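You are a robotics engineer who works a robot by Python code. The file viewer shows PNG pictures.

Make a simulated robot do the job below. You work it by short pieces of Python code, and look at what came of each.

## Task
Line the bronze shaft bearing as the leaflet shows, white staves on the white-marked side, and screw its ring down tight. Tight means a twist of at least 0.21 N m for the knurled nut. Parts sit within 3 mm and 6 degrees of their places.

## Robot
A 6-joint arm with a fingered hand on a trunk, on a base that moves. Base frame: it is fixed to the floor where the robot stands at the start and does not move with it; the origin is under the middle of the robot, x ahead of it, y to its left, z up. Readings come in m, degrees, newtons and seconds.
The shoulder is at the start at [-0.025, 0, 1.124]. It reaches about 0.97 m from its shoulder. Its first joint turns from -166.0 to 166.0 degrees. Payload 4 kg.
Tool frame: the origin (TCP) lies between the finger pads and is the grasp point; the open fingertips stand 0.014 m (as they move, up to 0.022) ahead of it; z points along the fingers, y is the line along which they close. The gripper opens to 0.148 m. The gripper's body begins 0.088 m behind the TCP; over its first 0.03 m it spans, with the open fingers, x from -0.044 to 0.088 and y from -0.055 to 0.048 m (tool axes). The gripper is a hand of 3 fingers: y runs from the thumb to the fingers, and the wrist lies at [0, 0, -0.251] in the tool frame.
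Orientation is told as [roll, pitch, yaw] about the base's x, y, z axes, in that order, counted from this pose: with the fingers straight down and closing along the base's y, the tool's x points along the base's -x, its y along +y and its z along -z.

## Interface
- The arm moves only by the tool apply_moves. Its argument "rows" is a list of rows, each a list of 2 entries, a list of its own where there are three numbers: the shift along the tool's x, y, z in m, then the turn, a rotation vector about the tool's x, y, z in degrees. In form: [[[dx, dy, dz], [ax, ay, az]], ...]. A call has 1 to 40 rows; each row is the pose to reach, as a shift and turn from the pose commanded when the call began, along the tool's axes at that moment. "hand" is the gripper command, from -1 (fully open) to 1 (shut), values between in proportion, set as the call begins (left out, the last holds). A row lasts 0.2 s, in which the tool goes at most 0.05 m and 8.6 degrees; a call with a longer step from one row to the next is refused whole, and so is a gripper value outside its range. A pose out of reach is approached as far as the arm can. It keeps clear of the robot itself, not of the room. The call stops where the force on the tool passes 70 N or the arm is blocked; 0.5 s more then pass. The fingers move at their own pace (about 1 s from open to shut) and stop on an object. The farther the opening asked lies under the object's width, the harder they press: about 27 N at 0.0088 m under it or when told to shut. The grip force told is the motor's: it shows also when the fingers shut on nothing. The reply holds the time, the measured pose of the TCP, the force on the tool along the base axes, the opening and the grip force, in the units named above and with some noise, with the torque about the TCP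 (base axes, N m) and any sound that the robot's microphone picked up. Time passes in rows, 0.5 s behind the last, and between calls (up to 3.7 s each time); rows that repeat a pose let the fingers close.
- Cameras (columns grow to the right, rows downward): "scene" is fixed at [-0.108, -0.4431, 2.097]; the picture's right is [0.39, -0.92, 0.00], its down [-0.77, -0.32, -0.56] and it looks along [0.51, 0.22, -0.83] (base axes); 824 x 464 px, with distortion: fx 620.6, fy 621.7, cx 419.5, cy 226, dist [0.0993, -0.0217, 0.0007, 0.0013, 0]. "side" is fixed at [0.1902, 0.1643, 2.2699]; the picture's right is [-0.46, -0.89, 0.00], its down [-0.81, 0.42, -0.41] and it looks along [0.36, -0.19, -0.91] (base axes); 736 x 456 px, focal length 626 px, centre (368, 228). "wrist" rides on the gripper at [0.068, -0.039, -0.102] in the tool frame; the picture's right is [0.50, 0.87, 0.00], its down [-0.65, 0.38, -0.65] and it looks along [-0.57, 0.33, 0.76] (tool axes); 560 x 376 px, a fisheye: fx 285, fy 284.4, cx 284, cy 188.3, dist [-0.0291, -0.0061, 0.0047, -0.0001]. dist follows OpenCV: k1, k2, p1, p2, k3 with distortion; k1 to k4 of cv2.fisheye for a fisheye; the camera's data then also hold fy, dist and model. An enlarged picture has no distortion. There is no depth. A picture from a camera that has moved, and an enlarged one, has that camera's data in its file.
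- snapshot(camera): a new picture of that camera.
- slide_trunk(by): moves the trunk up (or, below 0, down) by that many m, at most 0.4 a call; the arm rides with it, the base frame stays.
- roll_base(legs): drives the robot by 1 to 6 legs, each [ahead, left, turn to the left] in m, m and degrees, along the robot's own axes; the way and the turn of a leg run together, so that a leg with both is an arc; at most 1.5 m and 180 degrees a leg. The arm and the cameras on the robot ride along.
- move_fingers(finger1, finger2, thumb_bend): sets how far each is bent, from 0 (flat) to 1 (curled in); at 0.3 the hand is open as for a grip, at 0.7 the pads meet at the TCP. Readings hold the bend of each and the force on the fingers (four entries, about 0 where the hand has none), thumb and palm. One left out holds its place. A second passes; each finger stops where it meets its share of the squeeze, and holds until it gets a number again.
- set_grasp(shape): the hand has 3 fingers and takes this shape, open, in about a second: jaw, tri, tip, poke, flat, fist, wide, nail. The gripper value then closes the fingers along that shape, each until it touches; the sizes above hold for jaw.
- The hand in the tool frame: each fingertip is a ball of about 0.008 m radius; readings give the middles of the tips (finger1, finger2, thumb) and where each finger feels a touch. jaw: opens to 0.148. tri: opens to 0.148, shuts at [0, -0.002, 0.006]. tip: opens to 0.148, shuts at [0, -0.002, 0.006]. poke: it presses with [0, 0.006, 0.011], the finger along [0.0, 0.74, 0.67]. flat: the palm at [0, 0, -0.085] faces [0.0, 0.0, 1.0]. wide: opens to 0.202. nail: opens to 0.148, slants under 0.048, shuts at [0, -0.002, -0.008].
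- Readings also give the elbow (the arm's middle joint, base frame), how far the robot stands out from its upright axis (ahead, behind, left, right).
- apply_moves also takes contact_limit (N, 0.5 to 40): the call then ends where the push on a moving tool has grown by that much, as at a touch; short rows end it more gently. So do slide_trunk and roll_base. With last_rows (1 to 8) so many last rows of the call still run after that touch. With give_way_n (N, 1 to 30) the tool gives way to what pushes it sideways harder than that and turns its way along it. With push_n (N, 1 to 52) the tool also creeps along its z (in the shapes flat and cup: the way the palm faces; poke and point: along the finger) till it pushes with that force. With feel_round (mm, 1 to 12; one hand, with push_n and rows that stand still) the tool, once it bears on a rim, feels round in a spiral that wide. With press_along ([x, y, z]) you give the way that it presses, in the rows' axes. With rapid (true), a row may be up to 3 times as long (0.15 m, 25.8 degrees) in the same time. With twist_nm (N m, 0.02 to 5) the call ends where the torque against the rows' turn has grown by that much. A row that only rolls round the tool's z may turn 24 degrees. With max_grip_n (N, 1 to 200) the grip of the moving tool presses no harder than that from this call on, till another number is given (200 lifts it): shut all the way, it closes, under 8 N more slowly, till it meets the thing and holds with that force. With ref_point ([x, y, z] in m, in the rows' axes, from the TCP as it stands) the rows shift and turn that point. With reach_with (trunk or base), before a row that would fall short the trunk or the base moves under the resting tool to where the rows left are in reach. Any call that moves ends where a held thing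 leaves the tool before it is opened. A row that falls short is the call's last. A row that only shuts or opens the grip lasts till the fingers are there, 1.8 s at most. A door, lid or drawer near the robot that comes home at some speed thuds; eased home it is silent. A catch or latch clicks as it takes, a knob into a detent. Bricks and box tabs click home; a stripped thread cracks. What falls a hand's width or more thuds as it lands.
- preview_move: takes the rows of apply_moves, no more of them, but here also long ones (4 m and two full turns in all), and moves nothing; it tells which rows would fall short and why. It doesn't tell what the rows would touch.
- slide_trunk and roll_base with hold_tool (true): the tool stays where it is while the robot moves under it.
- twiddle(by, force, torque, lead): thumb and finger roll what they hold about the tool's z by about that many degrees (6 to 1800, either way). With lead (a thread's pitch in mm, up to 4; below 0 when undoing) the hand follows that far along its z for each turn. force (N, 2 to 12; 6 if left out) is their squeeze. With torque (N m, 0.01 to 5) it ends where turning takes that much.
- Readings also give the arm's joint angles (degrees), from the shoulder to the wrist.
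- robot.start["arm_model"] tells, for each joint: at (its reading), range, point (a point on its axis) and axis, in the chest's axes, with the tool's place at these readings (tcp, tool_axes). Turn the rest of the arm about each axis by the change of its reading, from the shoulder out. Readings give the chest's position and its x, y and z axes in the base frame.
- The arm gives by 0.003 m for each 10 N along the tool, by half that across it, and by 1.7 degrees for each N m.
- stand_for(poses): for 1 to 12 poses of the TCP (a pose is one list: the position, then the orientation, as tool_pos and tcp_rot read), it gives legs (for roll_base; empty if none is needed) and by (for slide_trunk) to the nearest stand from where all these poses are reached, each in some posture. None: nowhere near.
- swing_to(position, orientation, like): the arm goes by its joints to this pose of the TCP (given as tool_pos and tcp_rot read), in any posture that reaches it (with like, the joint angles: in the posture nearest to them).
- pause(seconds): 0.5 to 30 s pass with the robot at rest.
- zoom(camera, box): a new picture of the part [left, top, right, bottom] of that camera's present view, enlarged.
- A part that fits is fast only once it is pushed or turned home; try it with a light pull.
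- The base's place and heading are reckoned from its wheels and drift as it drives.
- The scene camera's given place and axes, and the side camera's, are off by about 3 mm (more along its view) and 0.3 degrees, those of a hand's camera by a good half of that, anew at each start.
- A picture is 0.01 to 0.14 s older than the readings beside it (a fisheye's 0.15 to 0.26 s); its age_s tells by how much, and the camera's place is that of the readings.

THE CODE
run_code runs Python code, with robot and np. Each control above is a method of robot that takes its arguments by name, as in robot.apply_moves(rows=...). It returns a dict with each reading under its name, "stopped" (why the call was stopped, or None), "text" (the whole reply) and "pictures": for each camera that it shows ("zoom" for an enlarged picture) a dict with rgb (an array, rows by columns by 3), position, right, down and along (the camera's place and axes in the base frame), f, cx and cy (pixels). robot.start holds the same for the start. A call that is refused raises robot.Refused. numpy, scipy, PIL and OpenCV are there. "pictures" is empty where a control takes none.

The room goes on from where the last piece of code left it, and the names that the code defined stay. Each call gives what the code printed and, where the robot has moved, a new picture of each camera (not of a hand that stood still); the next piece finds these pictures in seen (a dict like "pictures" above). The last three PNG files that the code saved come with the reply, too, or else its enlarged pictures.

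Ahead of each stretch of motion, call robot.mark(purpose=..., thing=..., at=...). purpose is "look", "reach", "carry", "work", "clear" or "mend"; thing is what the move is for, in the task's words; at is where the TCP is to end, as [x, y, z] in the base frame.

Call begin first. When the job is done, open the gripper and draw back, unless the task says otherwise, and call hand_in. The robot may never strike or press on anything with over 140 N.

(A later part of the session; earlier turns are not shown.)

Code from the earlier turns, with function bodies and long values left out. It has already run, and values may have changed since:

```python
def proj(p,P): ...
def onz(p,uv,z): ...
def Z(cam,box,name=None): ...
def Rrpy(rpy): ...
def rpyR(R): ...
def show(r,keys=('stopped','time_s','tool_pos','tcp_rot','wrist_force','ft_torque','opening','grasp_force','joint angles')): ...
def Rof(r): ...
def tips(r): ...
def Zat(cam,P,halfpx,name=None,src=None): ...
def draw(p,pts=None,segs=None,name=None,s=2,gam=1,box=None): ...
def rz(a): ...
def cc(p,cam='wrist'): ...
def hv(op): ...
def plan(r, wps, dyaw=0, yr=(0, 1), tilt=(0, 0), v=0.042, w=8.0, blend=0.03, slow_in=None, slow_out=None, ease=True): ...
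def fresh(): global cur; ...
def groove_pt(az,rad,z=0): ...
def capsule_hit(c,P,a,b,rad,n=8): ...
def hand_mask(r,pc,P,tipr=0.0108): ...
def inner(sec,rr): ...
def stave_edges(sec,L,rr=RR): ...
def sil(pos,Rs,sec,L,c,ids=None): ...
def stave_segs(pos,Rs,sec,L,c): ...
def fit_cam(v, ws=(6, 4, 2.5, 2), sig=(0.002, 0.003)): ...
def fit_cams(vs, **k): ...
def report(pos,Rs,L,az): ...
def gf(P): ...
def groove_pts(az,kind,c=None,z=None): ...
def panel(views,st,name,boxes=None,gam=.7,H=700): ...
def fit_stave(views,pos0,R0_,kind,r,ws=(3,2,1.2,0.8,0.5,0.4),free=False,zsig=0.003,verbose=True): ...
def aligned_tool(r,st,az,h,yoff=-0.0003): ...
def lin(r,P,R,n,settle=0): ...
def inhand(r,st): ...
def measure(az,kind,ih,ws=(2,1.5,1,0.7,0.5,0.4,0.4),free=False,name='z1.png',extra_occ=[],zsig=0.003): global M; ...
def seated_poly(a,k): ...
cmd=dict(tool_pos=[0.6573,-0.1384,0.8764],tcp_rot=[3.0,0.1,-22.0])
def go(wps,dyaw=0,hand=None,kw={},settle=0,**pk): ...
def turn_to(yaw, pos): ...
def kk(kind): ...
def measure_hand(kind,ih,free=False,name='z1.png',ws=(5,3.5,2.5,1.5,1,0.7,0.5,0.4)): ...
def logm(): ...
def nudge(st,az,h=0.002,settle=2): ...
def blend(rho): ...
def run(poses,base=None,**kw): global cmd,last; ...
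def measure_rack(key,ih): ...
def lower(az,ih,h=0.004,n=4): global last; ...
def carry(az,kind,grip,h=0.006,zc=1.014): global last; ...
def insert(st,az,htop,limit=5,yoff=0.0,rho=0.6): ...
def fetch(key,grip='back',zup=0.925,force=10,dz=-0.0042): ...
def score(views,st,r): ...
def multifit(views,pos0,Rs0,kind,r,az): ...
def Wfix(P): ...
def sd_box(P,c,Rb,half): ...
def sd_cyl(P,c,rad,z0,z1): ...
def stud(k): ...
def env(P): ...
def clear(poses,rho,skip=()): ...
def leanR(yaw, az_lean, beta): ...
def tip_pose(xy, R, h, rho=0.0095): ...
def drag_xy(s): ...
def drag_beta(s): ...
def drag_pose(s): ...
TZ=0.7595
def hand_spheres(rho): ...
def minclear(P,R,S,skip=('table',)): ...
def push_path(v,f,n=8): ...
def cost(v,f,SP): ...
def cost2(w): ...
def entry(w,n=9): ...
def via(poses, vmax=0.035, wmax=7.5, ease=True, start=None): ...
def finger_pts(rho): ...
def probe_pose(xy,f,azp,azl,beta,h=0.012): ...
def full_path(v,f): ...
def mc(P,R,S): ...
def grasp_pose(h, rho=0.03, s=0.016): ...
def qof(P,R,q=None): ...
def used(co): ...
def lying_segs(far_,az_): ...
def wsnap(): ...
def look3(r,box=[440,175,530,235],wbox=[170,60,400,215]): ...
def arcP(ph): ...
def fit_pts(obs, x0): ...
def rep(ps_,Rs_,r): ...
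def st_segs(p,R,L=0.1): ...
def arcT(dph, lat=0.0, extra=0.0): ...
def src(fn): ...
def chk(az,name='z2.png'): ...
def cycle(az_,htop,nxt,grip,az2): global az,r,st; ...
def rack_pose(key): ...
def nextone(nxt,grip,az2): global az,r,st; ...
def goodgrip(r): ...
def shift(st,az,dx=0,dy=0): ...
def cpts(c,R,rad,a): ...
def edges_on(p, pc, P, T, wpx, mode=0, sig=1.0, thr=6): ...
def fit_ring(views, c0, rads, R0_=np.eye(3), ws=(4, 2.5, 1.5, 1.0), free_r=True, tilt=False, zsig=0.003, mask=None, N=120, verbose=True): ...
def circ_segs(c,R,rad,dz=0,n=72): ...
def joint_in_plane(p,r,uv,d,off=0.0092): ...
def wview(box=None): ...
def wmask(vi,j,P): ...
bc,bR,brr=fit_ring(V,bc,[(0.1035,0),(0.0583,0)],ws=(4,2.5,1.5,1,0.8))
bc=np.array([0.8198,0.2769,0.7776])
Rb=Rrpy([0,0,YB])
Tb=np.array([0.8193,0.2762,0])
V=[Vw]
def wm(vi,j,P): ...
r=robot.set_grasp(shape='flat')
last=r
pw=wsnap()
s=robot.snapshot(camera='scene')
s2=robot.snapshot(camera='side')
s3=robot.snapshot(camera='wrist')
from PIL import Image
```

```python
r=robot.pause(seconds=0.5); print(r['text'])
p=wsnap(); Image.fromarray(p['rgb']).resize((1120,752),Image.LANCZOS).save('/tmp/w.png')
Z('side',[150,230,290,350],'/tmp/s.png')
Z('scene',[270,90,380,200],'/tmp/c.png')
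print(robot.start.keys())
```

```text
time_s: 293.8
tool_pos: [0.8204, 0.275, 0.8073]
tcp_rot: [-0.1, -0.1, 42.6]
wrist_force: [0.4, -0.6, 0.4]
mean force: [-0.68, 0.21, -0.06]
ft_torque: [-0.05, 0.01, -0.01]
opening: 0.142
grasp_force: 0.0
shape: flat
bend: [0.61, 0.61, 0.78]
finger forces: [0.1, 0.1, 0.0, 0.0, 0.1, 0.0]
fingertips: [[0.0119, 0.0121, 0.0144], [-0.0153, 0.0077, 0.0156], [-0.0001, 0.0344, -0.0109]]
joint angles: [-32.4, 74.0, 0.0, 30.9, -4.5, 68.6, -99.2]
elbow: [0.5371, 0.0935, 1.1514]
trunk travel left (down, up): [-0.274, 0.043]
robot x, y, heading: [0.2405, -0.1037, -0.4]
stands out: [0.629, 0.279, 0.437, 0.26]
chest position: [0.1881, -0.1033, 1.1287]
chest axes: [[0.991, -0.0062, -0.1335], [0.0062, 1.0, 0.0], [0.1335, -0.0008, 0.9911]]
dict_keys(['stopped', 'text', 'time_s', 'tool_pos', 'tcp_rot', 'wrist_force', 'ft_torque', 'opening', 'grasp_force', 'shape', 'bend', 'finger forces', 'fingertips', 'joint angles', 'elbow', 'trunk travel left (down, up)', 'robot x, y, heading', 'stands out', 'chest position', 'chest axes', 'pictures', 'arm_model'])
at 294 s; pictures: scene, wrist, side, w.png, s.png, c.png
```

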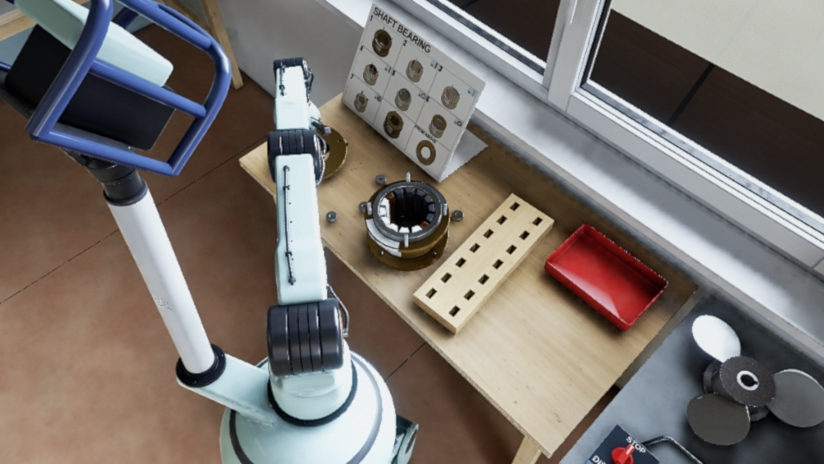

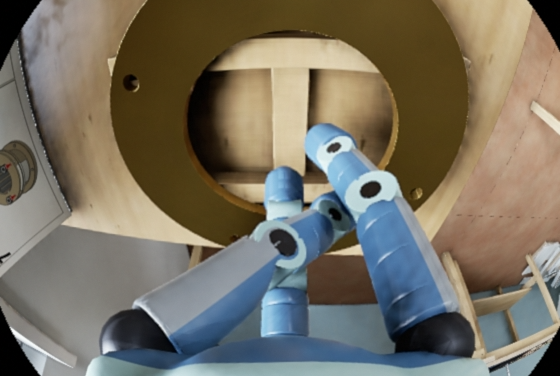

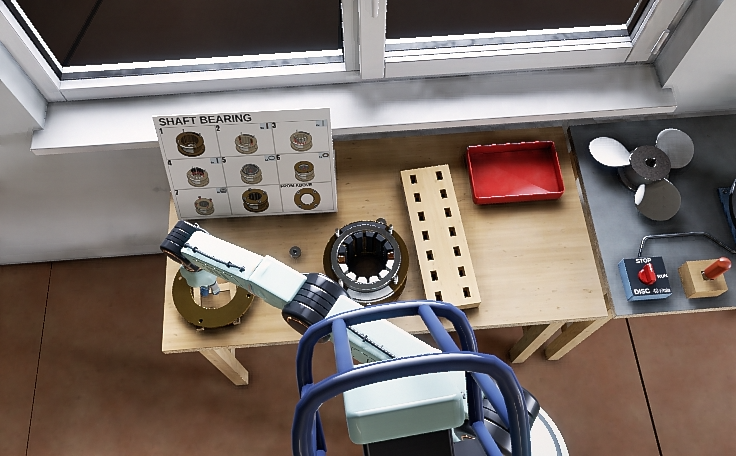

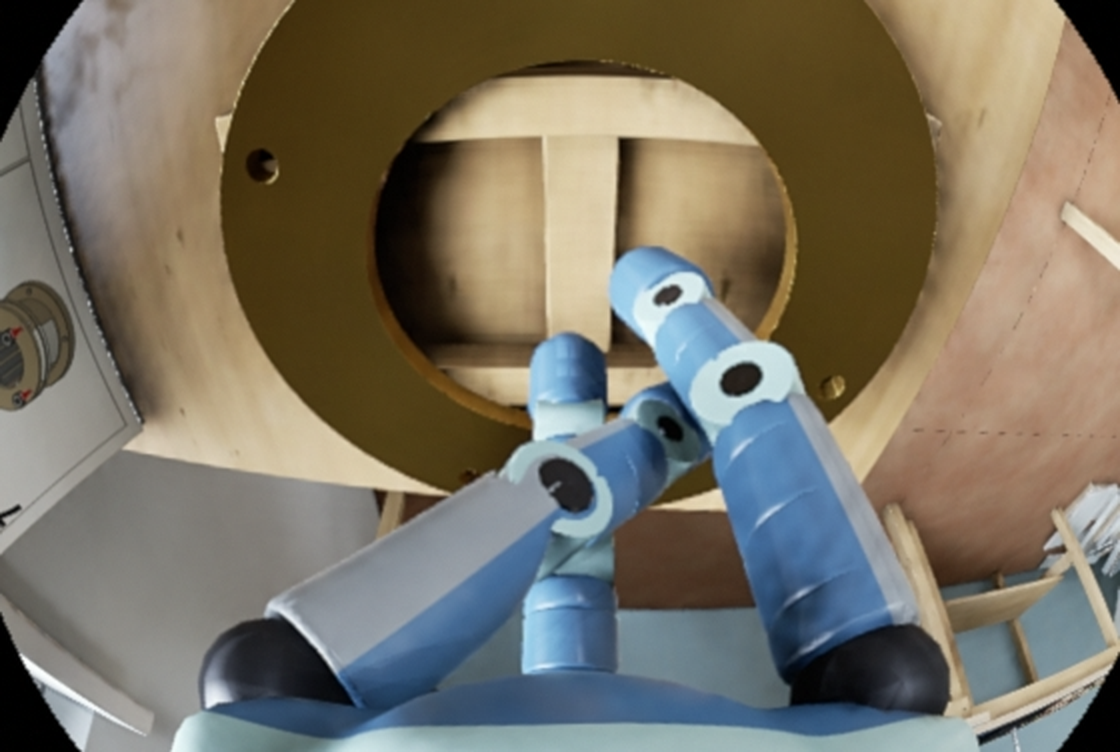

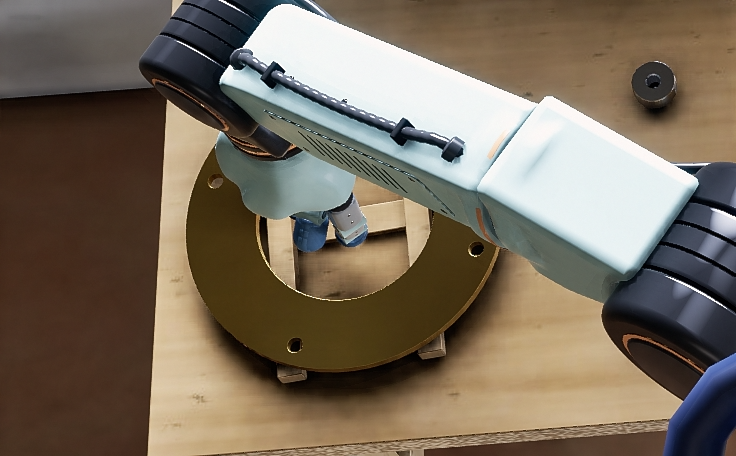

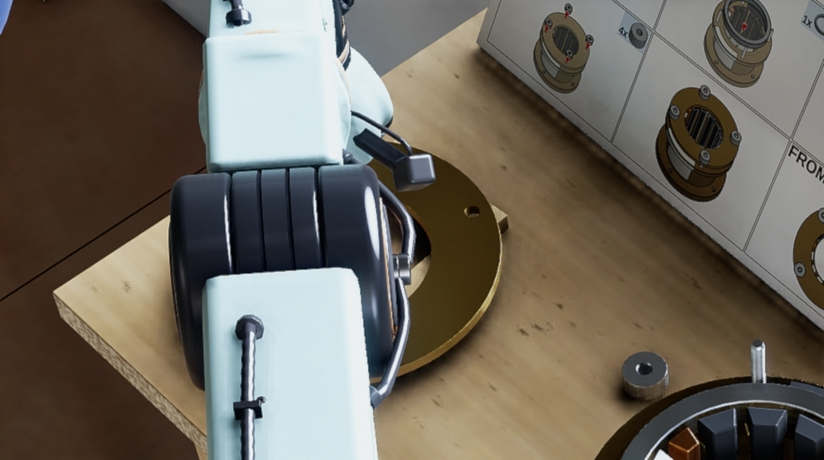

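```python
print(src(clear))
ps=robot.snapshot(camera='side')['pictures']['side']; cs=cc(ps,'side')
print(src(onz)); 
import inspect
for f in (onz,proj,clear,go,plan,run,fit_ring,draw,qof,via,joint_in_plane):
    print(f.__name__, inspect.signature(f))
for uv in [(180,218),(337,212),(153,118),(330,108)]:
    print(uv, onz(cs,uv,TZ).round(3))
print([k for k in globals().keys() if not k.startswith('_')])
```

```text
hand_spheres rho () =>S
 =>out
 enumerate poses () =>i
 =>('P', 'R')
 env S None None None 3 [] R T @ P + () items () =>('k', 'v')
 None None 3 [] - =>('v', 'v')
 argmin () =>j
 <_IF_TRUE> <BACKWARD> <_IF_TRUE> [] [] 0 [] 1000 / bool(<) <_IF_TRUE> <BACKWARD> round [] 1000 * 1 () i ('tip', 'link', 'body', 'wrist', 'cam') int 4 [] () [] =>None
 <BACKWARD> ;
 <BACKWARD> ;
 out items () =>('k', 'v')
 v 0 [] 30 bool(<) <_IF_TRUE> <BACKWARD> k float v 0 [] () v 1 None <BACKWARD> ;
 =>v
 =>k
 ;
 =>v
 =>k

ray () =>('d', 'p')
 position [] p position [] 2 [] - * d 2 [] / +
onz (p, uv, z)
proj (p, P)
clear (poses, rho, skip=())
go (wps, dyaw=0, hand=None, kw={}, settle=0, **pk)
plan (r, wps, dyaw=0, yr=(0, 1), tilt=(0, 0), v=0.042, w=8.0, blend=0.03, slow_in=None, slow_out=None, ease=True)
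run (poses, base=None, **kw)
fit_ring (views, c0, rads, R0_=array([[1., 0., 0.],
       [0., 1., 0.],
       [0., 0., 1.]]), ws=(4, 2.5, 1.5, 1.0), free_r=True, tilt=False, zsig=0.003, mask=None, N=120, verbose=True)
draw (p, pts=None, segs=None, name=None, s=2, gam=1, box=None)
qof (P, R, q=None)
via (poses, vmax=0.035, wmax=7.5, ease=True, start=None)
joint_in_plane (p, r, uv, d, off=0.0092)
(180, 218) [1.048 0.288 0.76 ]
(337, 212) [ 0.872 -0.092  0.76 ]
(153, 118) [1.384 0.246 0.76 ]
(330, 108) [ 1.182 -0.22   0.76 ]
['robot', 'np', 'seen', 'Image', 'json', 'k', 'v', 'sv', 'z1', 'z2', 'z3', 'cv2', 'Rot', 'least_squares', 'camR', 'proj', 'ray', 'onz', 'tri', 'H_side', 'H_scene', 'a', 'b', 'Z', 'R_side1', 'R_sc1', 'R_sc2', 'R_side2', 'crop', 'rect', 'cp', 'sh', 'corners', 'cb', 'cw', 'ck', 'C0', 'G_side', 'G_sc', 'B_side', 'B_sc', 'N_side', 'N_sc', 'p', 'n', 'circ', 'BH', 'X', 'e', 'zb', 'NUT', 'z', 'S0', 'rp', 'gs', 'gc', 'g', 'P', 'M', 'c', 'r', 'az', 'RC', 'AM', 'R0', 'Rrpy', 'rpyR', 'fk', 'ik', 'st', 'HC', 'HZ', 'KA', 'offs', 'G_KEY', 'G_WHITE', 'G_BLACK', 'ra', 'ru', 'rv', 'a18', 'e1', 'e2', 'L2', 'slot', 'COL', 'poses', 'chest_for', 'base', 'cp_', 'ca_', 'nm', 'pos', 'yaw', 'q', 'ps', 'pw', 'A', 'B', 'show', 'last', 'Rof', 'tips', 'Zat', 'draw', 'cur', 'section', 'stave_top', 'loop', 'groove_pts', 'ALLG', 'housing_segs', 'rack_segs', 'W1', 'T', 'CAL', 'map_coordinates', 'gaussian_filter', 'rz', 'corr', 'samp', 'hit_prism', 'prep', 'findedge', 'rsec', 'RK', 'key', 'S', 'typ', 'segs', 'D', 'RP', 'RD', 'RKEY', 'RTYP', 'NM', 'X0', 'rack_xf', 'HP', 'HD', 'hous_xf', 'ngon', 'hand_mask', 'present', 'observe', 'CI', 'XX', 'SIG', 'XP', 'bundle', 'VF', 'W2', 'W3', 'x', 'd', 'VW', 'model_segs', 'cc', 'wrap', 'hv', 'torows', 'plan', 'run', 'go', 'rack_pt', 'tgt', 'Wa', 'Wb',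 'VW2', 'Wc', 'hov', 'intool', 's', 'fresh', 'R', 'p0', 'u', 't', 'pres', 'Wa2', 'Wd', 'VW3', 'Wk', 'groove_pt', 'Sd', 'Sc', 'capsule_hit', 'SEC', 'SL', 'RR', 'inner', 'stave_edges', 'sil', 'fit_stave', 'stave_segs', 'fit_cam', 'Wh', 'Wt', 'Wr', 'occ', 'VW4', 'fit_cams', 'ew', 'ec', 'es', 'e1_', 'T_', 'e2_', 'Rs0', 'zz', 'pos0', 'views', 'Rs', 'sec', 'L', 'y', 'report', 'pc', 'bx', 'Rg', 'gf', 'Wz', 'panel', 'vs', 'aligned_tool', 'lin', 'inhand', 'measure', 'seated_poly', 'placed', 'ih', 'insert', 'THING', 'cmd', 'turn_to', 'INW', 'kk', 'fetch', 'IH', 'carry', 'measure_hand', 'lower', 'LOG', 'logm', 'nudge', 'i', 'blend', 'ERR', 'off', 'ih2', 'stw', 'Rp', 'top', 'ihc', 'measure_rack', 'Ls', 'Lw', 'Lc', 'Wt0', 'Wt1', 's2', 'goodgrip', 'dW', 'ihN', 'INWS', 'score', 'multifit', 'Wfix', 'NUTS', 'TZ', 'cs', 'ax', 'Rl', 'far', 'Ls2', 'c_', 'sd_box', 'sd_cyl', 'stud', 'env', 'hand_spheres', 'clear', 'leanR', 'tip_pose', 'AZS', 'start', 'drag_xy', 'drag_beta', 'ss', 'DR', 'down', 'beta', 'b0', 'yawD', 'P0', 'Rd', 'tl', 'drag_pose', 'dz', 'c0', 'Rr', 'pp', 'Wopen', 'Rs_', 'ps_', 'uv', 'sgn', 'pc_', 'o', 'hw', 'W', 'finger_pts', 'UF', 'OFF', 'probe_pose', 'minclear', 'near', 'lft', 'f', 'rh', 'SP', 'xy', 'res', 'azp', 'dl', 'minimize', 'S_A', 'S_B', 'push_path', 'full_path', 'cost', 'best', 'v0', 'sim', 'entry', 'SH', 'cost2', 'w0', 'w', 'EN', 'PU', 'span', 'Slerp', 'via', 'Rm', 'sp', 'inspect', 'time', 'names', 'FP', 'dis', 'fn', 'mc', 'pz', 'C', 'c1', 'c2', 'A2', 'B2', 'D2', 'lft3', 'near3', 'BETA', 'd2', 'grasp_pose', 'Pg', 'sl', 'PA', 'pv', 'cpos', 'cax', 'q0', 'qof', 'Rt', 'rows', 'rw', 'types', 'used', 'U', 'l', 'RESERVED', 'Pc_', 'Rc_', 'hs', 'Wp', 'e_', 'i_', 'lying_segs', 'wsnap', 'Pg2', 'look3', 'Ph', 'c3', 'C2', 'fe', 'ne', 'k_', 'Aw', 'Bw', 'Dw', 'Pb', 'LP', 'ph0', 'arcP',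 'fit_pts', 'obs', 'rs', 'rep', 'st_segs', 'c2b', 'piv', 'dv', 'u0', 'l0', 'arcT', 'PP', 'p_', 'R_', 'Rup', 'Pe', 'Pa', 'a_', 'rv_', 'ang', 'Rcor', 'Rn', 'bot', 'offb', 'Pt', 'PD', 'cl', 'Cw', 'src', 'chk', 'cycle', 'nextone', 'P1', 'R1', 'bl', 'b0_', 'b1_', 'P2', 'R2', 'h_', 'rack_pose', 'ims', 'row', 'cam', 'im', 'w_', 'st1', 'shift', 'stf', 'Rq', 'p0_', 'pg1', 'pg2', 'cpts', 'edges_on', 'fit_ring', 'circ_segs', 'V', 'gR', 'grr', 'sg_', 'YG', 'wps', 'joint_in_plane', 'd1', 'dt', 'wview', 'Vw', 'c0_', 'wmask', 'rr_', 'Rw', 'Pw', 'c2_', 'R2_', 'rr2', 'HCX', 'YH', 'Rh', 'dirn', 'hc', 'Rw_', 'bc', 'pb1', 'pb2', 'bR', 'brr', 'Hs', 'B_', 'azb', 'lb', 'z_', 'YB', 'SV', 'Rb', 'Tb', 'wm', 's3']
at 294 s; pictures: none, as the robot has not moved
```

```python
robot.mark(purpose='reach',thing='bronze ring',at=[0.82,0.277,0.762])
r=robot.move_fingers(finger1=0.15,finger2=0.15,thumb_bend=0.15); last=r
print(r['text'])
ft=np.array(r['fingertips']); print(np.hypot(ft[:,0],ft[:,1]))
```

```text
time_s: 295.1
tool_pos: [0.8204, 0.275, 0.8073]
tcp_rot: [-0.1, -0.1, 42.6]
wrist_force: [-0.3, 0.8, 0.1]
mean force: [0.15, -0.14, -0.05]
ft_torque: [0.01, 0.0, 0.01]
opening: 0.0327
grasp_force: 0.0
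shape: fingers
bend: [0.47, 0.46, 0.3]
finger forces: [0.0, 0.0, 0.0, 0.0, 0.0, 0.1]
fingertips: [[0.0394, 0.0231, 0.0155], [-0.0402, 0.0227, 0.0159], [-0.0003, -0.0041, 0.011]]
joint angles: [-32.4, 74.0, 0.0, 30.9, -4.5, 68.6, -99.2]
elbow: [0.5371, 0.0935, 1.1514]
trunk travel left (down, up): [-0.274, 0.043]
robot x, y, heading: [0.2405, -0.1037, -0.4]
stands out: [0.629, 0.279, 0.442, 0.26]
chest position: [0.1881, -0.1033, 1.1287]
chest axes: [[0.991, -0.0062, -0.1335], [0.0062, 1.0, 0.0], [0.1335, -0.0008, 0.9911]]
[0.0457 0.0462 0.0041]
at 295 s; pictures: scene, wrist, side
```

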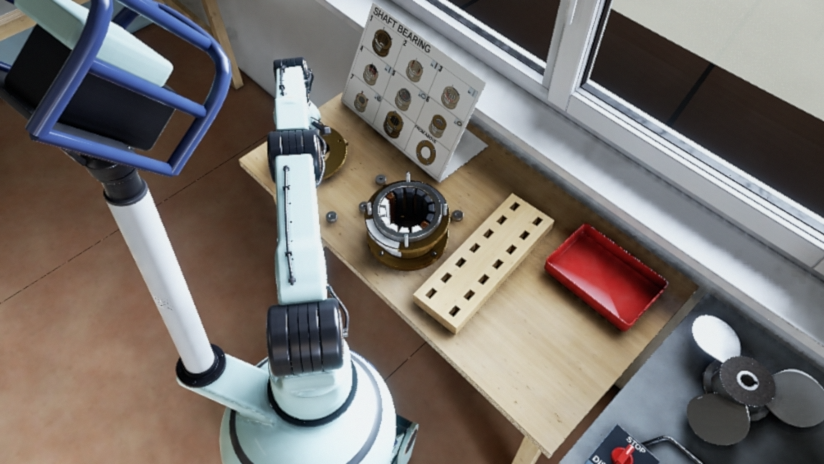

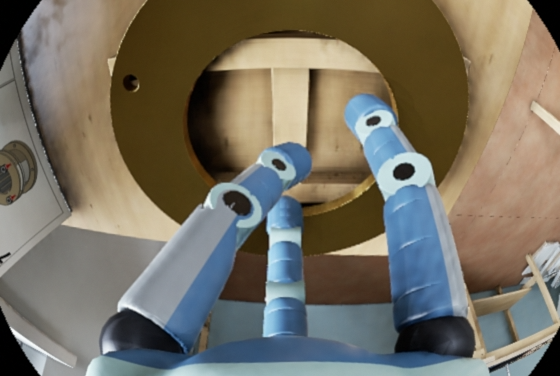

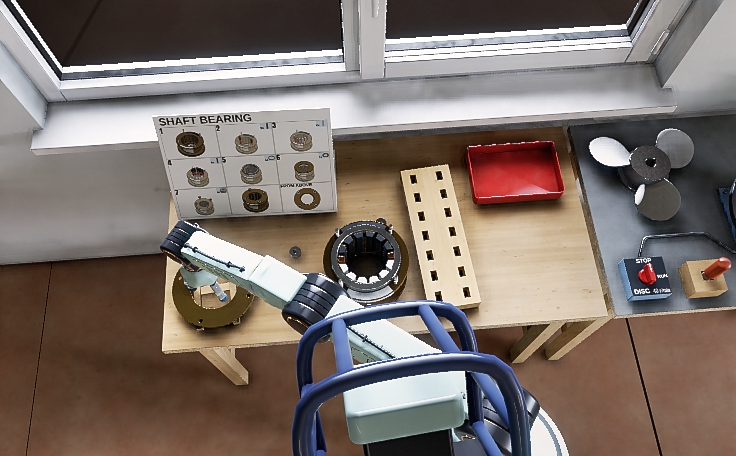

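```python
r=robot.pause(seconds=0.5); last=r
print(r['time_s'],r['bend'],r['fingertips'],r['finger forces'])
ft=np.array(r['fingertips']); print(np.hypot(ft[:,0],ft[:,1]))
```

```text
295.6 [0.41, 0.41, 0.71] [[0.0509, 0.0294, 0.0136], [-0.0508, 0.0298, 0.0143], [0.0002, -0.026, 0.0154]] [0.0, 0.1, 0.0, 0.1, 0.2, 0.0]
[0.0588 0.0589 0.026 ]
at 296 s; pictures: scene, wrist, side
```

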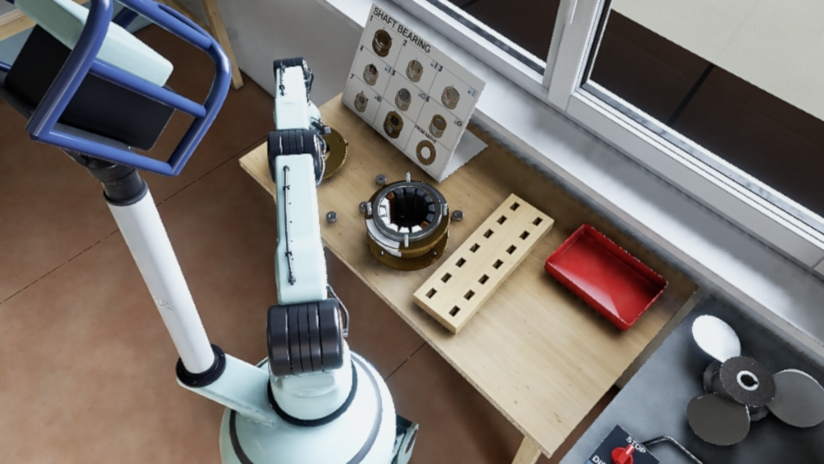

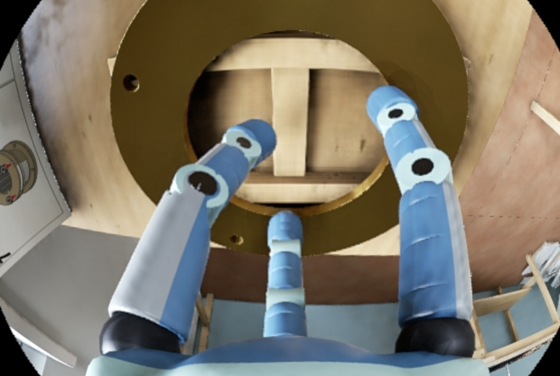

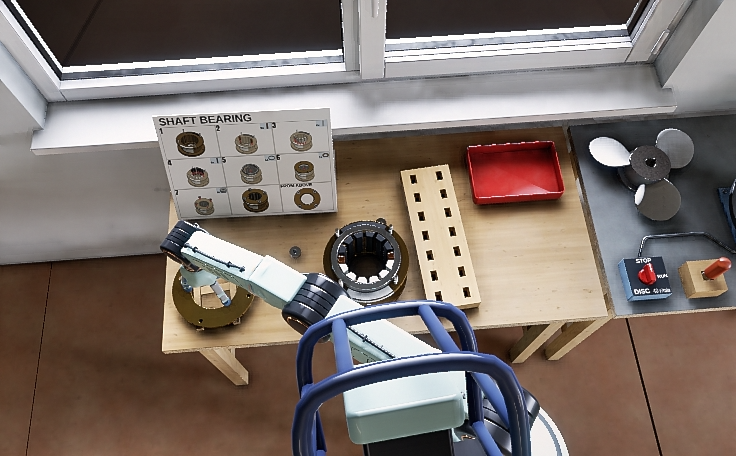

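```python
YB2=62.9
Pc=np.array([0.8196,0.2765,0.799])
P0=np.array(cmd['tool_pos']); y0=cmd['tcp_rot'][2]
n=9
poses=[]
for i in range(1,n+1):
    u=i/n; f=u*u*(3-2*u)
    poses.append((P0+(Pc-P0)*u**2, Rrpy(0,0,y0+(YB2-y0)*f)))
r=run(poses,base=cmd,max_grip_n=200)
print(r['time_s'],r['tool_pos'],r['tcp_rot'],r['bend'],r['fingertips'],r['finger forces'])
ft=np.array(r['fingertips']); print(np.hypot(ft[:,0],ft[:,1]))
```

```text
Traceback (most recent call last):
  File "code172", line 8, in <module>
    poses.append((P0+(Pc-P0)*u**2, Rrpy(0,0,y0+(YB2-y0)*f)))
                                   ~~~~^^^^^^^^^^^^^^^^^^^
TypeError: Rrpy() takes 1 positional argument but 3 were given
at 296 s; pictures: none, as the robot has not moved
```

```python
poses=[]
for i in range(1,n+1):
    u=i/n; f=u*u*(3-2*u)
    poses.append((P0+(Pc-P0)*u**2, Rrpy([0,0,y0+(YB2-y0)*f])))
print(np.allclose(Rrpy(cmd['tcp_rot']),Rof(cmd)))
r=run(poses,base=cmd,max_grip_n=200)
print(r['time_s'],r['tool_pos'],r['tcp_rot'],r['bend'],r['fingertips'],r['finger forces'])
ft=np.array(r['fingertips']); print(np.hypot(ft[:,0],ft[:,1]))
```

```text
True
off cmd [-1.2   1.2   0.5   0.05  0.09 -0.1 ]
297.8 [0.8184, 0.2777, 0.7995] [0.1, 0.0, 62.8] [0.15, 0.15, 0.12] [[0.0853, 0.0491, -0.0029], [-0.0861, 0.0493, -0.0028], [0.0006, -0.0995, -0.0026]] [0.0, 0.1, 0.1, 0.0, 0.0, 0.0]
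[0.0984 0.0992 0.0995]
at 298 s; pictures: scene, wrist, side
```

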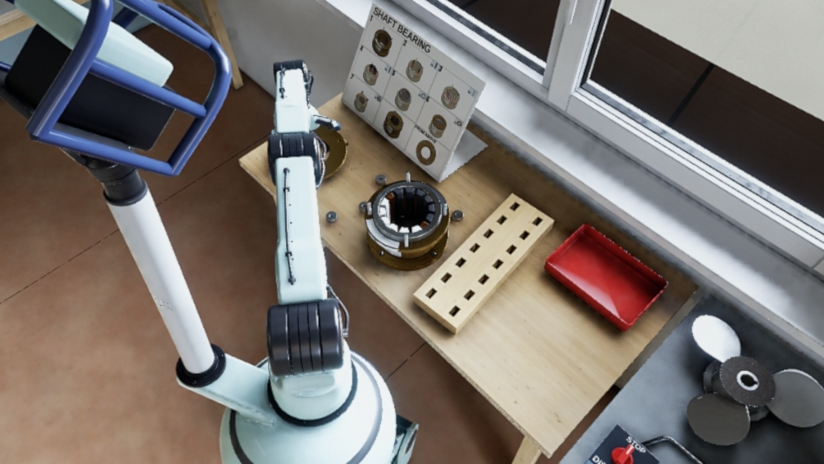

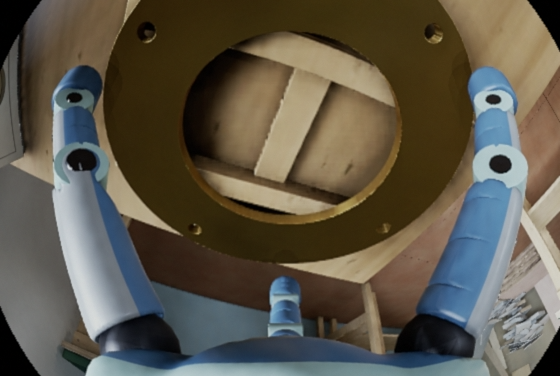

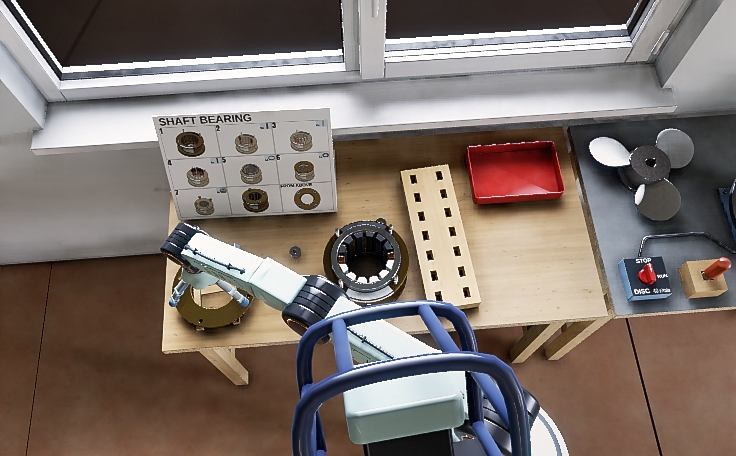

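```python
r=robot.move_fingers(finger1=0.0,finger2=0.0,thumb_bend=0.0); last=r
print(r['time_s'],r['tool_pos'],r['tcp_rot'],r['bend'],r['fingertips'],r['finger forces'])
ft=np.array(r['fingertips']); print(np.hypot(ft[:,0],ft[:,1]))
p=wsnap(); Image.fromarray(p['rgb']).resize((1120,752),Image.LANCZOS).save('/tmp/w.png')
```

```text
298.6 [0.8185, 0.2777, 0.7998] [0.1, 0.0, 62.8] [0.01, 0.01, 0.0] [[0.0982, 0.0555, -0.0141], [-0.0969, 0.0564, -0.0141], [-0.0002, -0.1112, -0.0157]] [0.1, 0.0, 0.0, 0.0, 0.0, 0.1]
[0.1128 0.1121 0.1112]
at 299 s; pictures: scene, wrist, side, w.png
```

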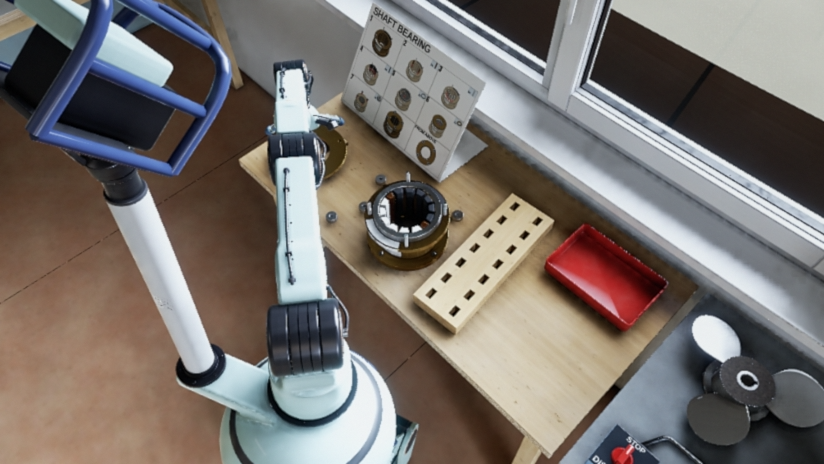

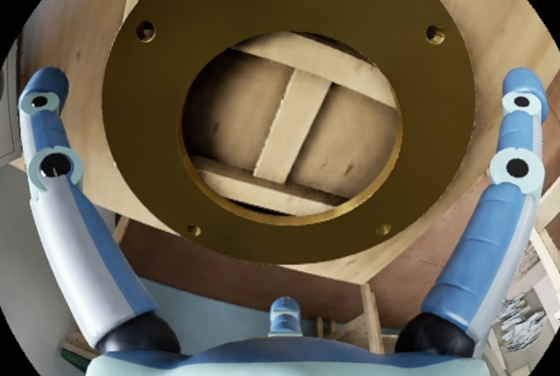

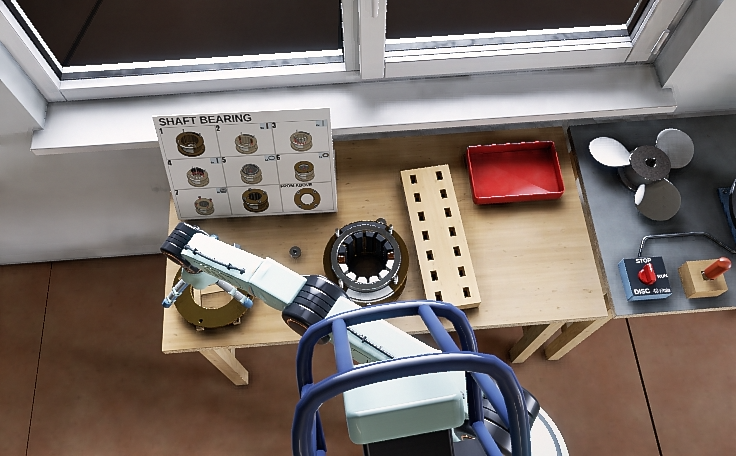

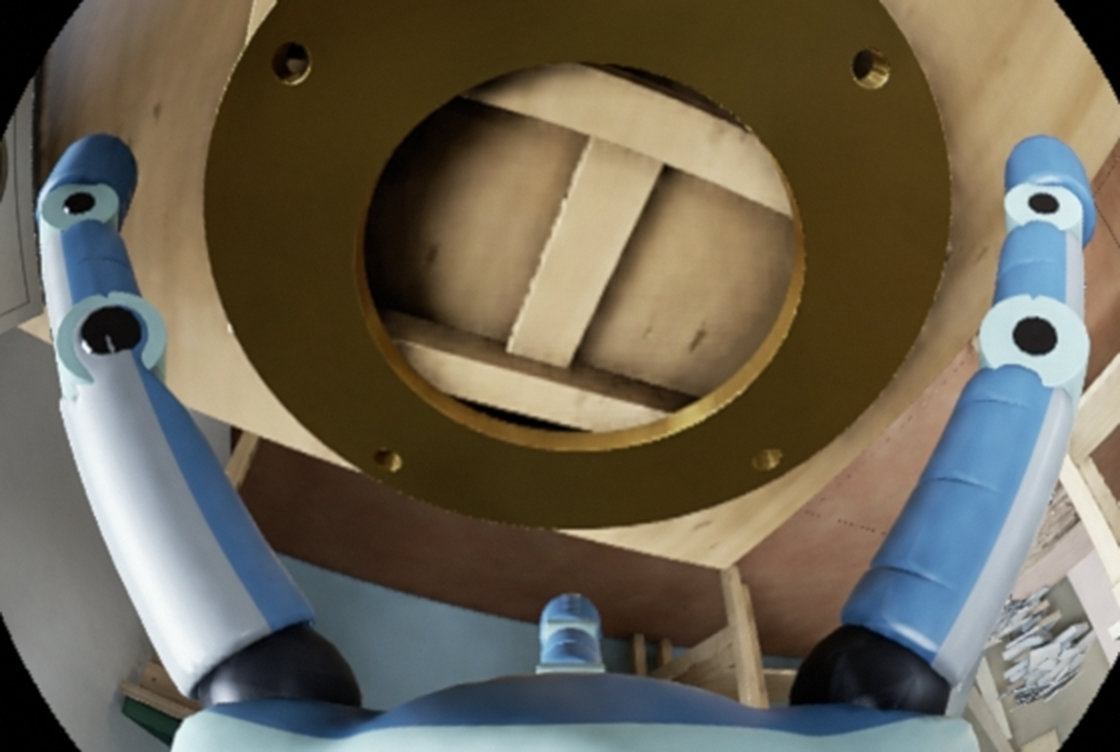

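```python
print(src(joint_in_plane)); print(src(wmask)); print(src(fit_ring)[:1500])
pw_,cw_=wview(None)
print(type(cw_), cw_.keys() if hasattr(cw_,'keys') else None)
Rt=Rof(last); Pt=np.array(last['tool_pos'])
for nm,d,uvs in (('thumb',np.array([0,-1.,0]),[(55.3,164.8),(39.3,100.8)]),('f1',np.array([0.866,0.5,0]),[(516.8,167.3),(520.8,100.8)])):
    for uv in uvs:
        try: print(nm,uv,joint_in_plane(cw_,last,uv,d))
        except Exception as e: print(e)
```

```text
cc p wrist () =>c
 Rof r () =>R
 np array r tool_pos [] () =>P
 np array (0.068, -0.039, -0.102) () =>o
 onz c position [] 2 [] 0.05 - () c position [] - =>('a', 'R')
 T a @ =>u
 np array d 1 [] neg d 0 [] 0 () =>n
 @ 0 bool(<) <IF_FALSE> n neg =>n
 o @ - @ / =>('t', 'o')
 * + =>X
 np round @ X 2 [] 4 ()
np array hand_mask last V vi [] 1 [] P () ()
np linspace 0 2 np pi * N False ('endpoint',) =>a
 len rads () =>nr
 np r_ 0.01 0.01 <IF_FALSE> 0.05 <_FORWARD> 1e-06 2 * free_r <IF_FALSE> 0.003 <_FORWARD> 1e-06 nr * [] =>sg
 np zeros 5 nr + () =>y
 R0_ c0 rads <code object unp at 0x7fe02410a3f0, file "code148", line 22> =>unp
 ws =>w
 unp y () =>c
 =>R
 =>rr
 =>ob
 enumerate views () =>vi
 =>p
 =>pc
 range nr () =>j
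 cpts c rads j [] 1 [] R None None 2 [] * + R rr j [] a () =>P
 cpts np zeros 3 () R 1 a np pi 2 / + () =>T
 pc f [] np linalg norm c pc position [] - () / =>sc
 edges_on p pc P T max 2 w 0.001 * sc * () () =>q
 =>n
 =>ok
 mask <_IF_NONE> ok mask vi j P () &= =>ok
 ob append pc j a ok [] q ok [] n ok [] sc () ;
 <BACKWARD> ;
 <BACKWARD> ;
 (False,) ob rads sg unp <code object res at 0x55b4a9dc4ba0, file "code148", line 32> =>res
 least_squares res y sg ('x_scale',) x =>y
 <BACKWARD> ;
 unp y () =>c
 =>R
 =>rr
 verbose <IF_FALSE> print ring np round c 4 () tilt np round np degrees y 3 5 () 2 () radii np round rr 4 () y True () =>o
 len o () <_IF_TRUE> <BACKWARD> len o () round float np median np abs o () () () 2 () <BACKWARD> ;
 =>o
 () ;
 c R rr ;
 =>o

<class 'dict'> dict_keys(['position', 'right', 'down', 'along', 'f', 'cx', 'cy', 'fy', 'dist', 'model', 'age_s', 'rgb'])
thumb (55.3, 164.8) [ 0.0762 -0.0552]
thumb (39.3, 100.8) [ 0.1016 -0.0341]
f1 (516.8, 167.3) [ 0.0766 -0.0555]
f1 (520.8, 100.8) [ 0.0987 -0.0306]
at 299 s; pictures: none, as the robot has not moved
```

```python
import os,glob
def findpics(o,path,depth=0,out=None):
    if out is None: out=[]
    if isinstance(o,dict):
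        if 'rgb' in o and 'position' in o:
            out.append((path,o)); return out
        if depth<3:
            for k_,v_ in o.items(): findpics(v_,f'{path}[{k_!r}]',depth+1,out)
    elif isinstance(o,(list,tuple)) and depth<3 and len(o)<30:
        for k_,v_ in enumerate(o): findpics(v_,f'{path}[{k_}]',depth+1,out)
    return out
allp=[]
for k_ in list(globals().keys()):
    if k_ in ('allp',): continue
    allp+=findpics(globals()[k_],k_)
for pth,o in allp:
    if o['position'][2]<1.3 and o['rgb'].shape[:2]==(376,560) and o.get('model')=='fisheye': print(pth,np.round(o['position'],3))
print(sorted([(round(os.path.getmtime(f)),f) for f in glob.glob('/tmp/*.png')])[-25:])
```

```text
seen['wrist'] [0.824 0.199 0.902]
p [0.824 0.199 0.902]
S0['wrist'] [ 0.089 -0.431  1.231]
pw [0.797 0.201 0.91 ]
cur['wrist'] [ 0.613 -0.181  1.061]
x['pictures']['wrist'] [0.797 0.201 0.91 ]
hov['w'] [ 0.328 -0.535  1.23 ]
Wopen [ 0.089 -0.431  1.231]
pc_ [ 0.895 -0.211  0.881]
s3['pictures']['wrist'] [0.797 0.201 0.91 ]
pw_ [0.824 0.199 0.902]
cw_ [0.825 0.198 0.902]
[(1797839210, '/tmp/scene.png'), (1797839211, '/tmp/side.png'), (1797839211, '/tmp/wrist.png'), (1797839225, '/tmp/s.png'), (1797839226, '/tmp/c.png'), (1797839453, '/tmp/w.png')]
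at 299 s; pictures: none, as the robot has not moved
```

```python
for pth,o in allp:
    if o['position'][2]<1.3: print(pth,np.round(o['position'],3),o['rgb'].shape,round(o['f']))
print(os.getcwd(), sorted([(round(os.path.getmtime(f)),f) for f in glob.glob('*.png')])[-25:])
```

```text
seen['wrist'] [0.824 0.199 0.902] (376, 560, 3) 285
a [ 0.775 -0.252  0.872] (560, 560, 3) 199
p [0.824 0.199 0.902] (376, 560, 3) 285
S0['wrist'] [ 0.089 -0.431  1.231] (376, 560, 3) 285
M['views'][0][0] [ 0.613 -0.181  1.061] (560, 560, 3) 1022
M['views'][0][1] [ 0.613 -0.182  1.061] (560, 560, 3) 1022
M['views'][1][0] [ 0.613 -0.181  1.061] (560, 560, 3) 1544
M['views'][1][1] [ 0.613 -0.182  1.061] (560, 560, 3) 1544
M['Wh'] [ 0.613 -0.181  1.061] (560, 560, 3) 506
pw [0.797 0.201 0.91 ] (376, 560, 3) 285
cur['wrist'] [ 0.613 -0.181  1.061] (376, 560, 3) 285
W1 [ 0.328 -0.535  1.23 ] (560, 560, 3) 1213
CAL[0]['wrist'][0] [ 0.328 -0.535  1.23 ] (560, 560, 3) 1213
W2 [ 0.328 -0.535  1.23 ] (560, 560, 3) 1128
W3 [ 0.328 -0.535  1.23 ] (560, 560, 3) 1487
x['pictures']['wrist'] [0.797 0.201 0.91 ] (376, 560, 3) 285
VW[0]['p'] [ 0.328 -0.535  1.23 ] (560, 560, 3) 1213
VW[1]['p'] [ 0.328 -0.535  1.23 ] (560, 560, 3) 1128
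VW[2]['p'] [ 0.328 -0.535  1.23 ] (560, 560, 3) 1487
Wa [ 0.458 -0.22   0.965] (560, 560, 3) 1022
Wb [ 0.647 -0.358  0.962] (560, 560, 3) 241
VW2[0]['p'] [ 0.65  -0.358  1.014] (560, 560, 3) 617
VW2[1]['p'] [ 0.65  -0.358  1.014] (560, 560, 3) 241
Wc [ 0.65  -0.358  1.014] (560, 560, 3) 288
hov['Wa'] [ 0.65  -0.358  1.014] (560, 560, 3) 617
hov['Wc'] [ 0.65  -0.358  1.014] (560, 560, 3) 288
hov['w'] [ 0.328 -0.535  1.23 ] (376, 560, 3) 285
Wa2 [ 0.647 -0.358  0.962] (560, 560, 3) 529
Wd [ 0.647 -0.358  0.962] (560, 560, 3) 696
VW3[0]['p'] [ 0.647 -0.358  0.962] (560, 560, 3) 960
VW3[1]['p'] [ 0.647 -0.358  0.962] (560, 560, 3) 529
VW3[2]['p'] [ 0.647 -0.358  0.962] (560, 560, 3) 241
VW3[3]['p'] [ 0.647 -0.358  0.962] (560, 560, 3) 696
Wk [ 0.647 -0.358  0.962] (560, 560, 3) 1391
Wh [ 0.458 -0.22   0.965] (560, 560, 3) 374
Wt [ 0.459 -0.222  0.965] (560, 560, 3) 1534
Wr [ 0.583 -0.145  1.07 ] (560, 560, 3) 404
VW4[0]['p'] [ 0.583 -0.145  1.07 ] (560, 560, 3) 1022
VW4[1]['p'] [ 0.583 -0.145  1.07 ] (560, 560, 3) 550
VW4[2]['p'] [ 0.583 -0.145  1.07 ] (560, 560, 3) 404
views[0][0] [ 0.583 -0.145  1.07 ] (560, 560, 3) 1022
views[0][1] [ 0.582 -0.146  1.071] (560, 560, 3) 1022
views[1][0] [ 0.583 -0.145  1.07 ] (560, 560, 3) 1633
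views[1][1] [ 0.582 -0.146  1.071] (560, 560, 3) 1633
Wz [ 0.579 -0.155  1.046] (560, 560, 3) 2089
Lw [ 0.706 -0.228  1.011] (560, 560, 3) 857
Wt0 [ 0.459 -0.222  0.965] (560, 560, 3) 1544
Wt1 [ 0.457 -0.224  0.986] (560, 560, 3) 1544
c0['wrist'][0] [ 0.328 -0.535  1.23 ] (560, 560, 3) 1213
Wopen [ 0.089 -0.431  1.231] (376, 560, 3) 285
pc_ [ 0.895 -0.211  0.881] (376, 560, 3) 285
c3 [ 0.823 -0.226  0.954] (560, 560, 3) 1319
obs[6][0] [ 0.823 -0.226  0.954] (560, 560, 3) 1319
obs[7][0] [ 0.823 -0.226  0.954] (560, 560, 3) 1319
obs[8][0] [ 0.823 -0.226  0.954] (560, 560, 3) 1319
obs[9][0] [ 0.823 -0.226  0.954] (560, 560, 3) 1319
V[0][0] [0.796 0.201 0.898] (560, 560, 3) 309
V[0][1] [0.796 0.2   0.898] (560, 560, 3) 309
Vw[0] [0.796 0.201 0.898] (560, 560, 3) 309
Vw[1] [0.796 0.2   0.898] (560, 560, 3) 309
s3['pictures']['wrist'] [0.797 0.201 0.91 ] (376, 560, 3) 285
pw_ [0.824 0.199 0.902] (376, 560, 3) 285
cw_ [0.825 0.198 0.902] (376, 560, 3) 285
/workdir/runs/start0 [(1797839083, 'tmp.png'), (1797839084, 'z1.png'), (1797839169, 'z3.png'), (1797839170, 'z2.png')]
at 299 s; pictures: none, as the robot has not moved
```

```python
Vw=wview([90,0,480,376]); 
Image.fromarray(Vw[0]['rgb']).save('/tmp/w.png')
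print(Vw[0]['f'],Vw[0]['position'],Vw[1]['position'])
c_,R_,rr_=fit_ring([Vw],np.array([0.8198,0.2769,0.7776]),[(0.1041,0),(0.0586,0)],free_r=False,tilt=False,zsig=0.003)
Pm=np.array(last['tool_pos'])
print('ring - measured TCP',(c_-Pm).round(4),'cmd',cmd, 'meas',Pm)
print('ring - cmd',(c_-cmd['tool_pos']).round(4))
print(Vw[0]['position']-Rof(last)@np.array([0.068,-0.039,-0.102]))
```

```text
260.7 [0.8238 0.1989 0.9019] [0.825 0.198 0.902]
ring [0.8187 0.2748 0.7808] tilt [-0. -0.] radii [0.1041 0.0586] [(97, 0.14), (101, 0.13)]
ring - measured TCP [ 0.0002 -0.0029 -0.019 ] cmd {'tool_pos': array([0.8194, 0.2767, 0.7991]), 'tcp_rot': array([ 0.015, -0.   , 62.885])} meas [0.8185 0.2777 0.7998]
ring - cmd [-0.0007 -0.0018 -0.0183]
[0.82   0.2773 0.8   ]
at 299 s; pictures: w.png
```

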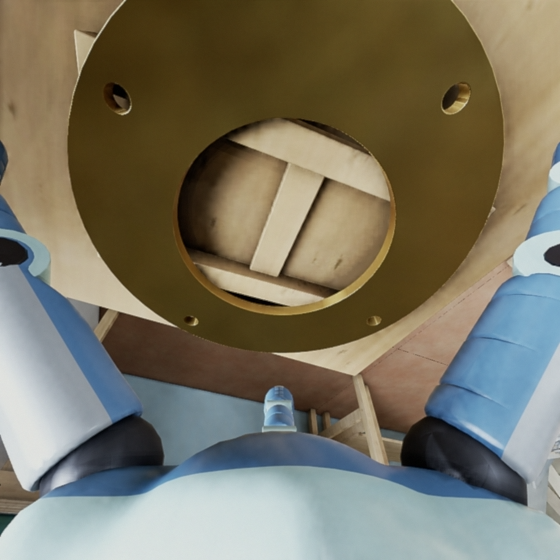

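```python
V1=V[0]
pS=Z('side',[160,240,270,340],None); pC=Z('scene',[290,105,370,195],None)
VS=(pS,cc(pS,'side')); VC=(pC,cc(pC,'scene'))
print('old',bc,brr)
for nm,vs_ in (('wrist now',[Vw]),('wrist old',[V1]),('side',[VS]),('side+wrist',[VS,Vw]),('side+old',[VS,V1])):
    for zs in (1e-6,0.003):
        print(nm,zs,end=' ')
        try: out=fit_ring(vs_,np.array([0.8198,0.2769,0.7776]),[(0.1041,0),(0.0586,0)],free_r=True,tilt=False,zsig=zs)
        except Exception as e: print(e)
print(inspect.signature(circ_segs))
Image.fromarray(pS['rgb']).save('/tmp/s.png')
```

```text
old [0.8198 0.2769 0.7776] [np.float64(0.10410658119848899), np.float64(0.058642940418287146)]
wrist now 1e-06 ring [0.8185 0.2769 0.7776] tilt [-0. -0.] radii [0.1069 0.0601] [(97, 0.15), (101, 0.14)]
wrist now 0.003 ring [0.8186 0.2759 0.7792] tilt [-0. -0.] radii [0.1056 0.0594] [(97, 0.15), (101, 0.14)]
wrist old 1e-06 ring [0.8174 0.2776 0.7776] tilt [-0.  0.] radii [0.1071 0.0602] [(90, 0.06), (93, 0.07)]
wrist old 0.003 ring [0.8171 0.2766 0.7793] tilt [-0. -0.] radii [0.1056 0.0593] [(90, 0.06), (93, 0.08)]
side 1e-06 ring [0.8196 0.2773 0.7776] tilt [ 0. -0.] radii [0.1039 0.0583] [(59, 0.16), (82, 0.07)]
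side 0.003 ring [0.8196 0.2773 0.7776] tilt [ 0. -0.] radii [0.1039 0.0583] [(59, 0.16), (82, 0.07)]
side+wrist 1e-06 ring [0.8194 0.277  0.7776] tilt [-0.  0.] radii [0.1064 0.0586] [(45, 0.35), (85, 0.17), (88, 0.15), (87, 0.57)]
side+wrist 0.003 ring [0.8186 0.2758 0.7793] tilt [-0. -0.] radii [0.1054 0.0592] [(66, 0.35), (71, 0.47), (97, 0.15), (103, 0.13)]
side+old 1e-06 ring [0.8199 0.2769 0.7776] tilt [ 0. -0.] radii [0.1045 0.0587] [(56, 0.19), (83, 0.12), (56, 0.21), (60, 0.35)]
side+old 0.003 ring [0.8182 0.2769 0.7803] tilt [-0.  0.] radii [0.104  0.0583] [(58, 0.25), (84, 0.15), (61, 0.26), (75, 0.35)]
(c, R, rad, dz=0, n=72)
at 299 s; pictures: s.png
```

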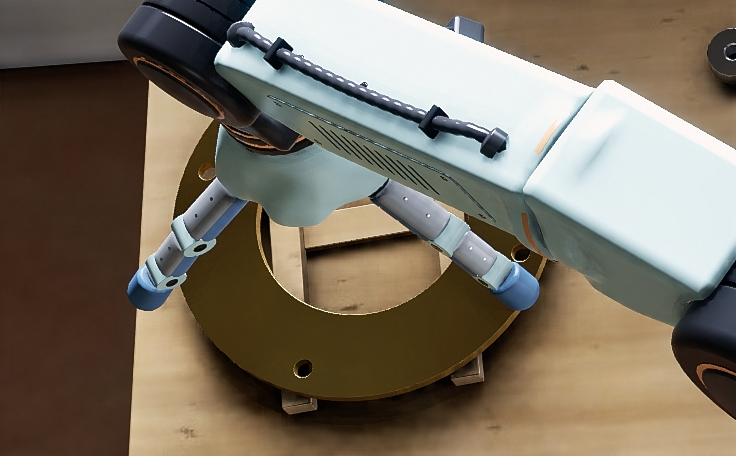

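```python
robot.mark(purpose='reach',thing='bronze ring',at=[0.8183,0.2757,0.765])
P0=np.array(cmd['tool_pos']); Rb2=Rrpy([0,0,YB2])
zs=[0.794,0.789,0.784,0.779,0.775,0.772,0.7695,0.7675,0.766,0.7646]
poses=[]
for i,z_ in enumerate(zs):
    f=min(1,(i+1)/4)
    poses.append((np.r_[P0[:2]+(np.array([0.8183,0.2757])-P0[:2])*f,z_],Rb2))
r=run(poses,base=cmd,contact_limit=6)
print(r['text']); print(cmd)
ft=np.array(r['fingertips']); print(np.hypot(ft[:,0],ft[:,1]))
p=wsnap(); Image.fromarray(p['rgb']).resize((1120,752),Image.LANCZOS).save('/tmp/w.png')
pS=Z('side',[160,240,270,340],'/tmp/s.png')
```

```text
off cmd [ 0.3  -0.8   3.2   0.13  0.04  0.  ]
time_s: 301.2
tool_pos: [0.8186, 0.2749, 0.7678]
tcp_rot: [0.1, -0.1, 62.9]
wrist_force: [-2.3, -0.1, 3.2]
ft_torque: [0.01, 0.17, 0.01]
opening: 0.1792
grasp_force: 3.7
shape: fingers
bend: [0.01, 0.01, 0.0]
finger forces: [3.6, 3.0, 0.0, 0.0, 0.3, 0.0]
fingertips: [[0.0969, 0.0571, -0.0141], [-0.0982, 0.0556, -0.0135], [-0.0004, -0.1122, -0.0152]]
touch: [[0.0903, 0.054, -0.0143], [-0.0901, 0.0524, -0.0144], -]
joint angles: [-32.1, 79.2, 0.0, 26.7, -4.1, 67.6, -119.8]
elbow: [0.5369, 0.0913, 1.1124]
joints allow a turn about the tool's z of: [290.0, -50.0]
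trunk travel left (down, up): [-0.274, 0.043]
robot x, y, heading: [0.2404, -0.1037, -0.4]
stands out: [0.686, 0.279, 0.506, 0.26]
chest position: [0.1878, -0.1034, 1.1287]
chest axes: [[0.9911, -0.0061, -0.1331], [0.0062, 1.0, 0.0001], [0.1331, -0.0009, 0.9911]]
{'tool_pos': array([0.8183, 0.2756, 0.7651]), 'tcp_rot': array([ 0.015, -0.015, 62.9  ])}
[0.1125 0.1128 0.1122]
at 301 s; pictures: scene, wrist, side, w.png, s.png
```

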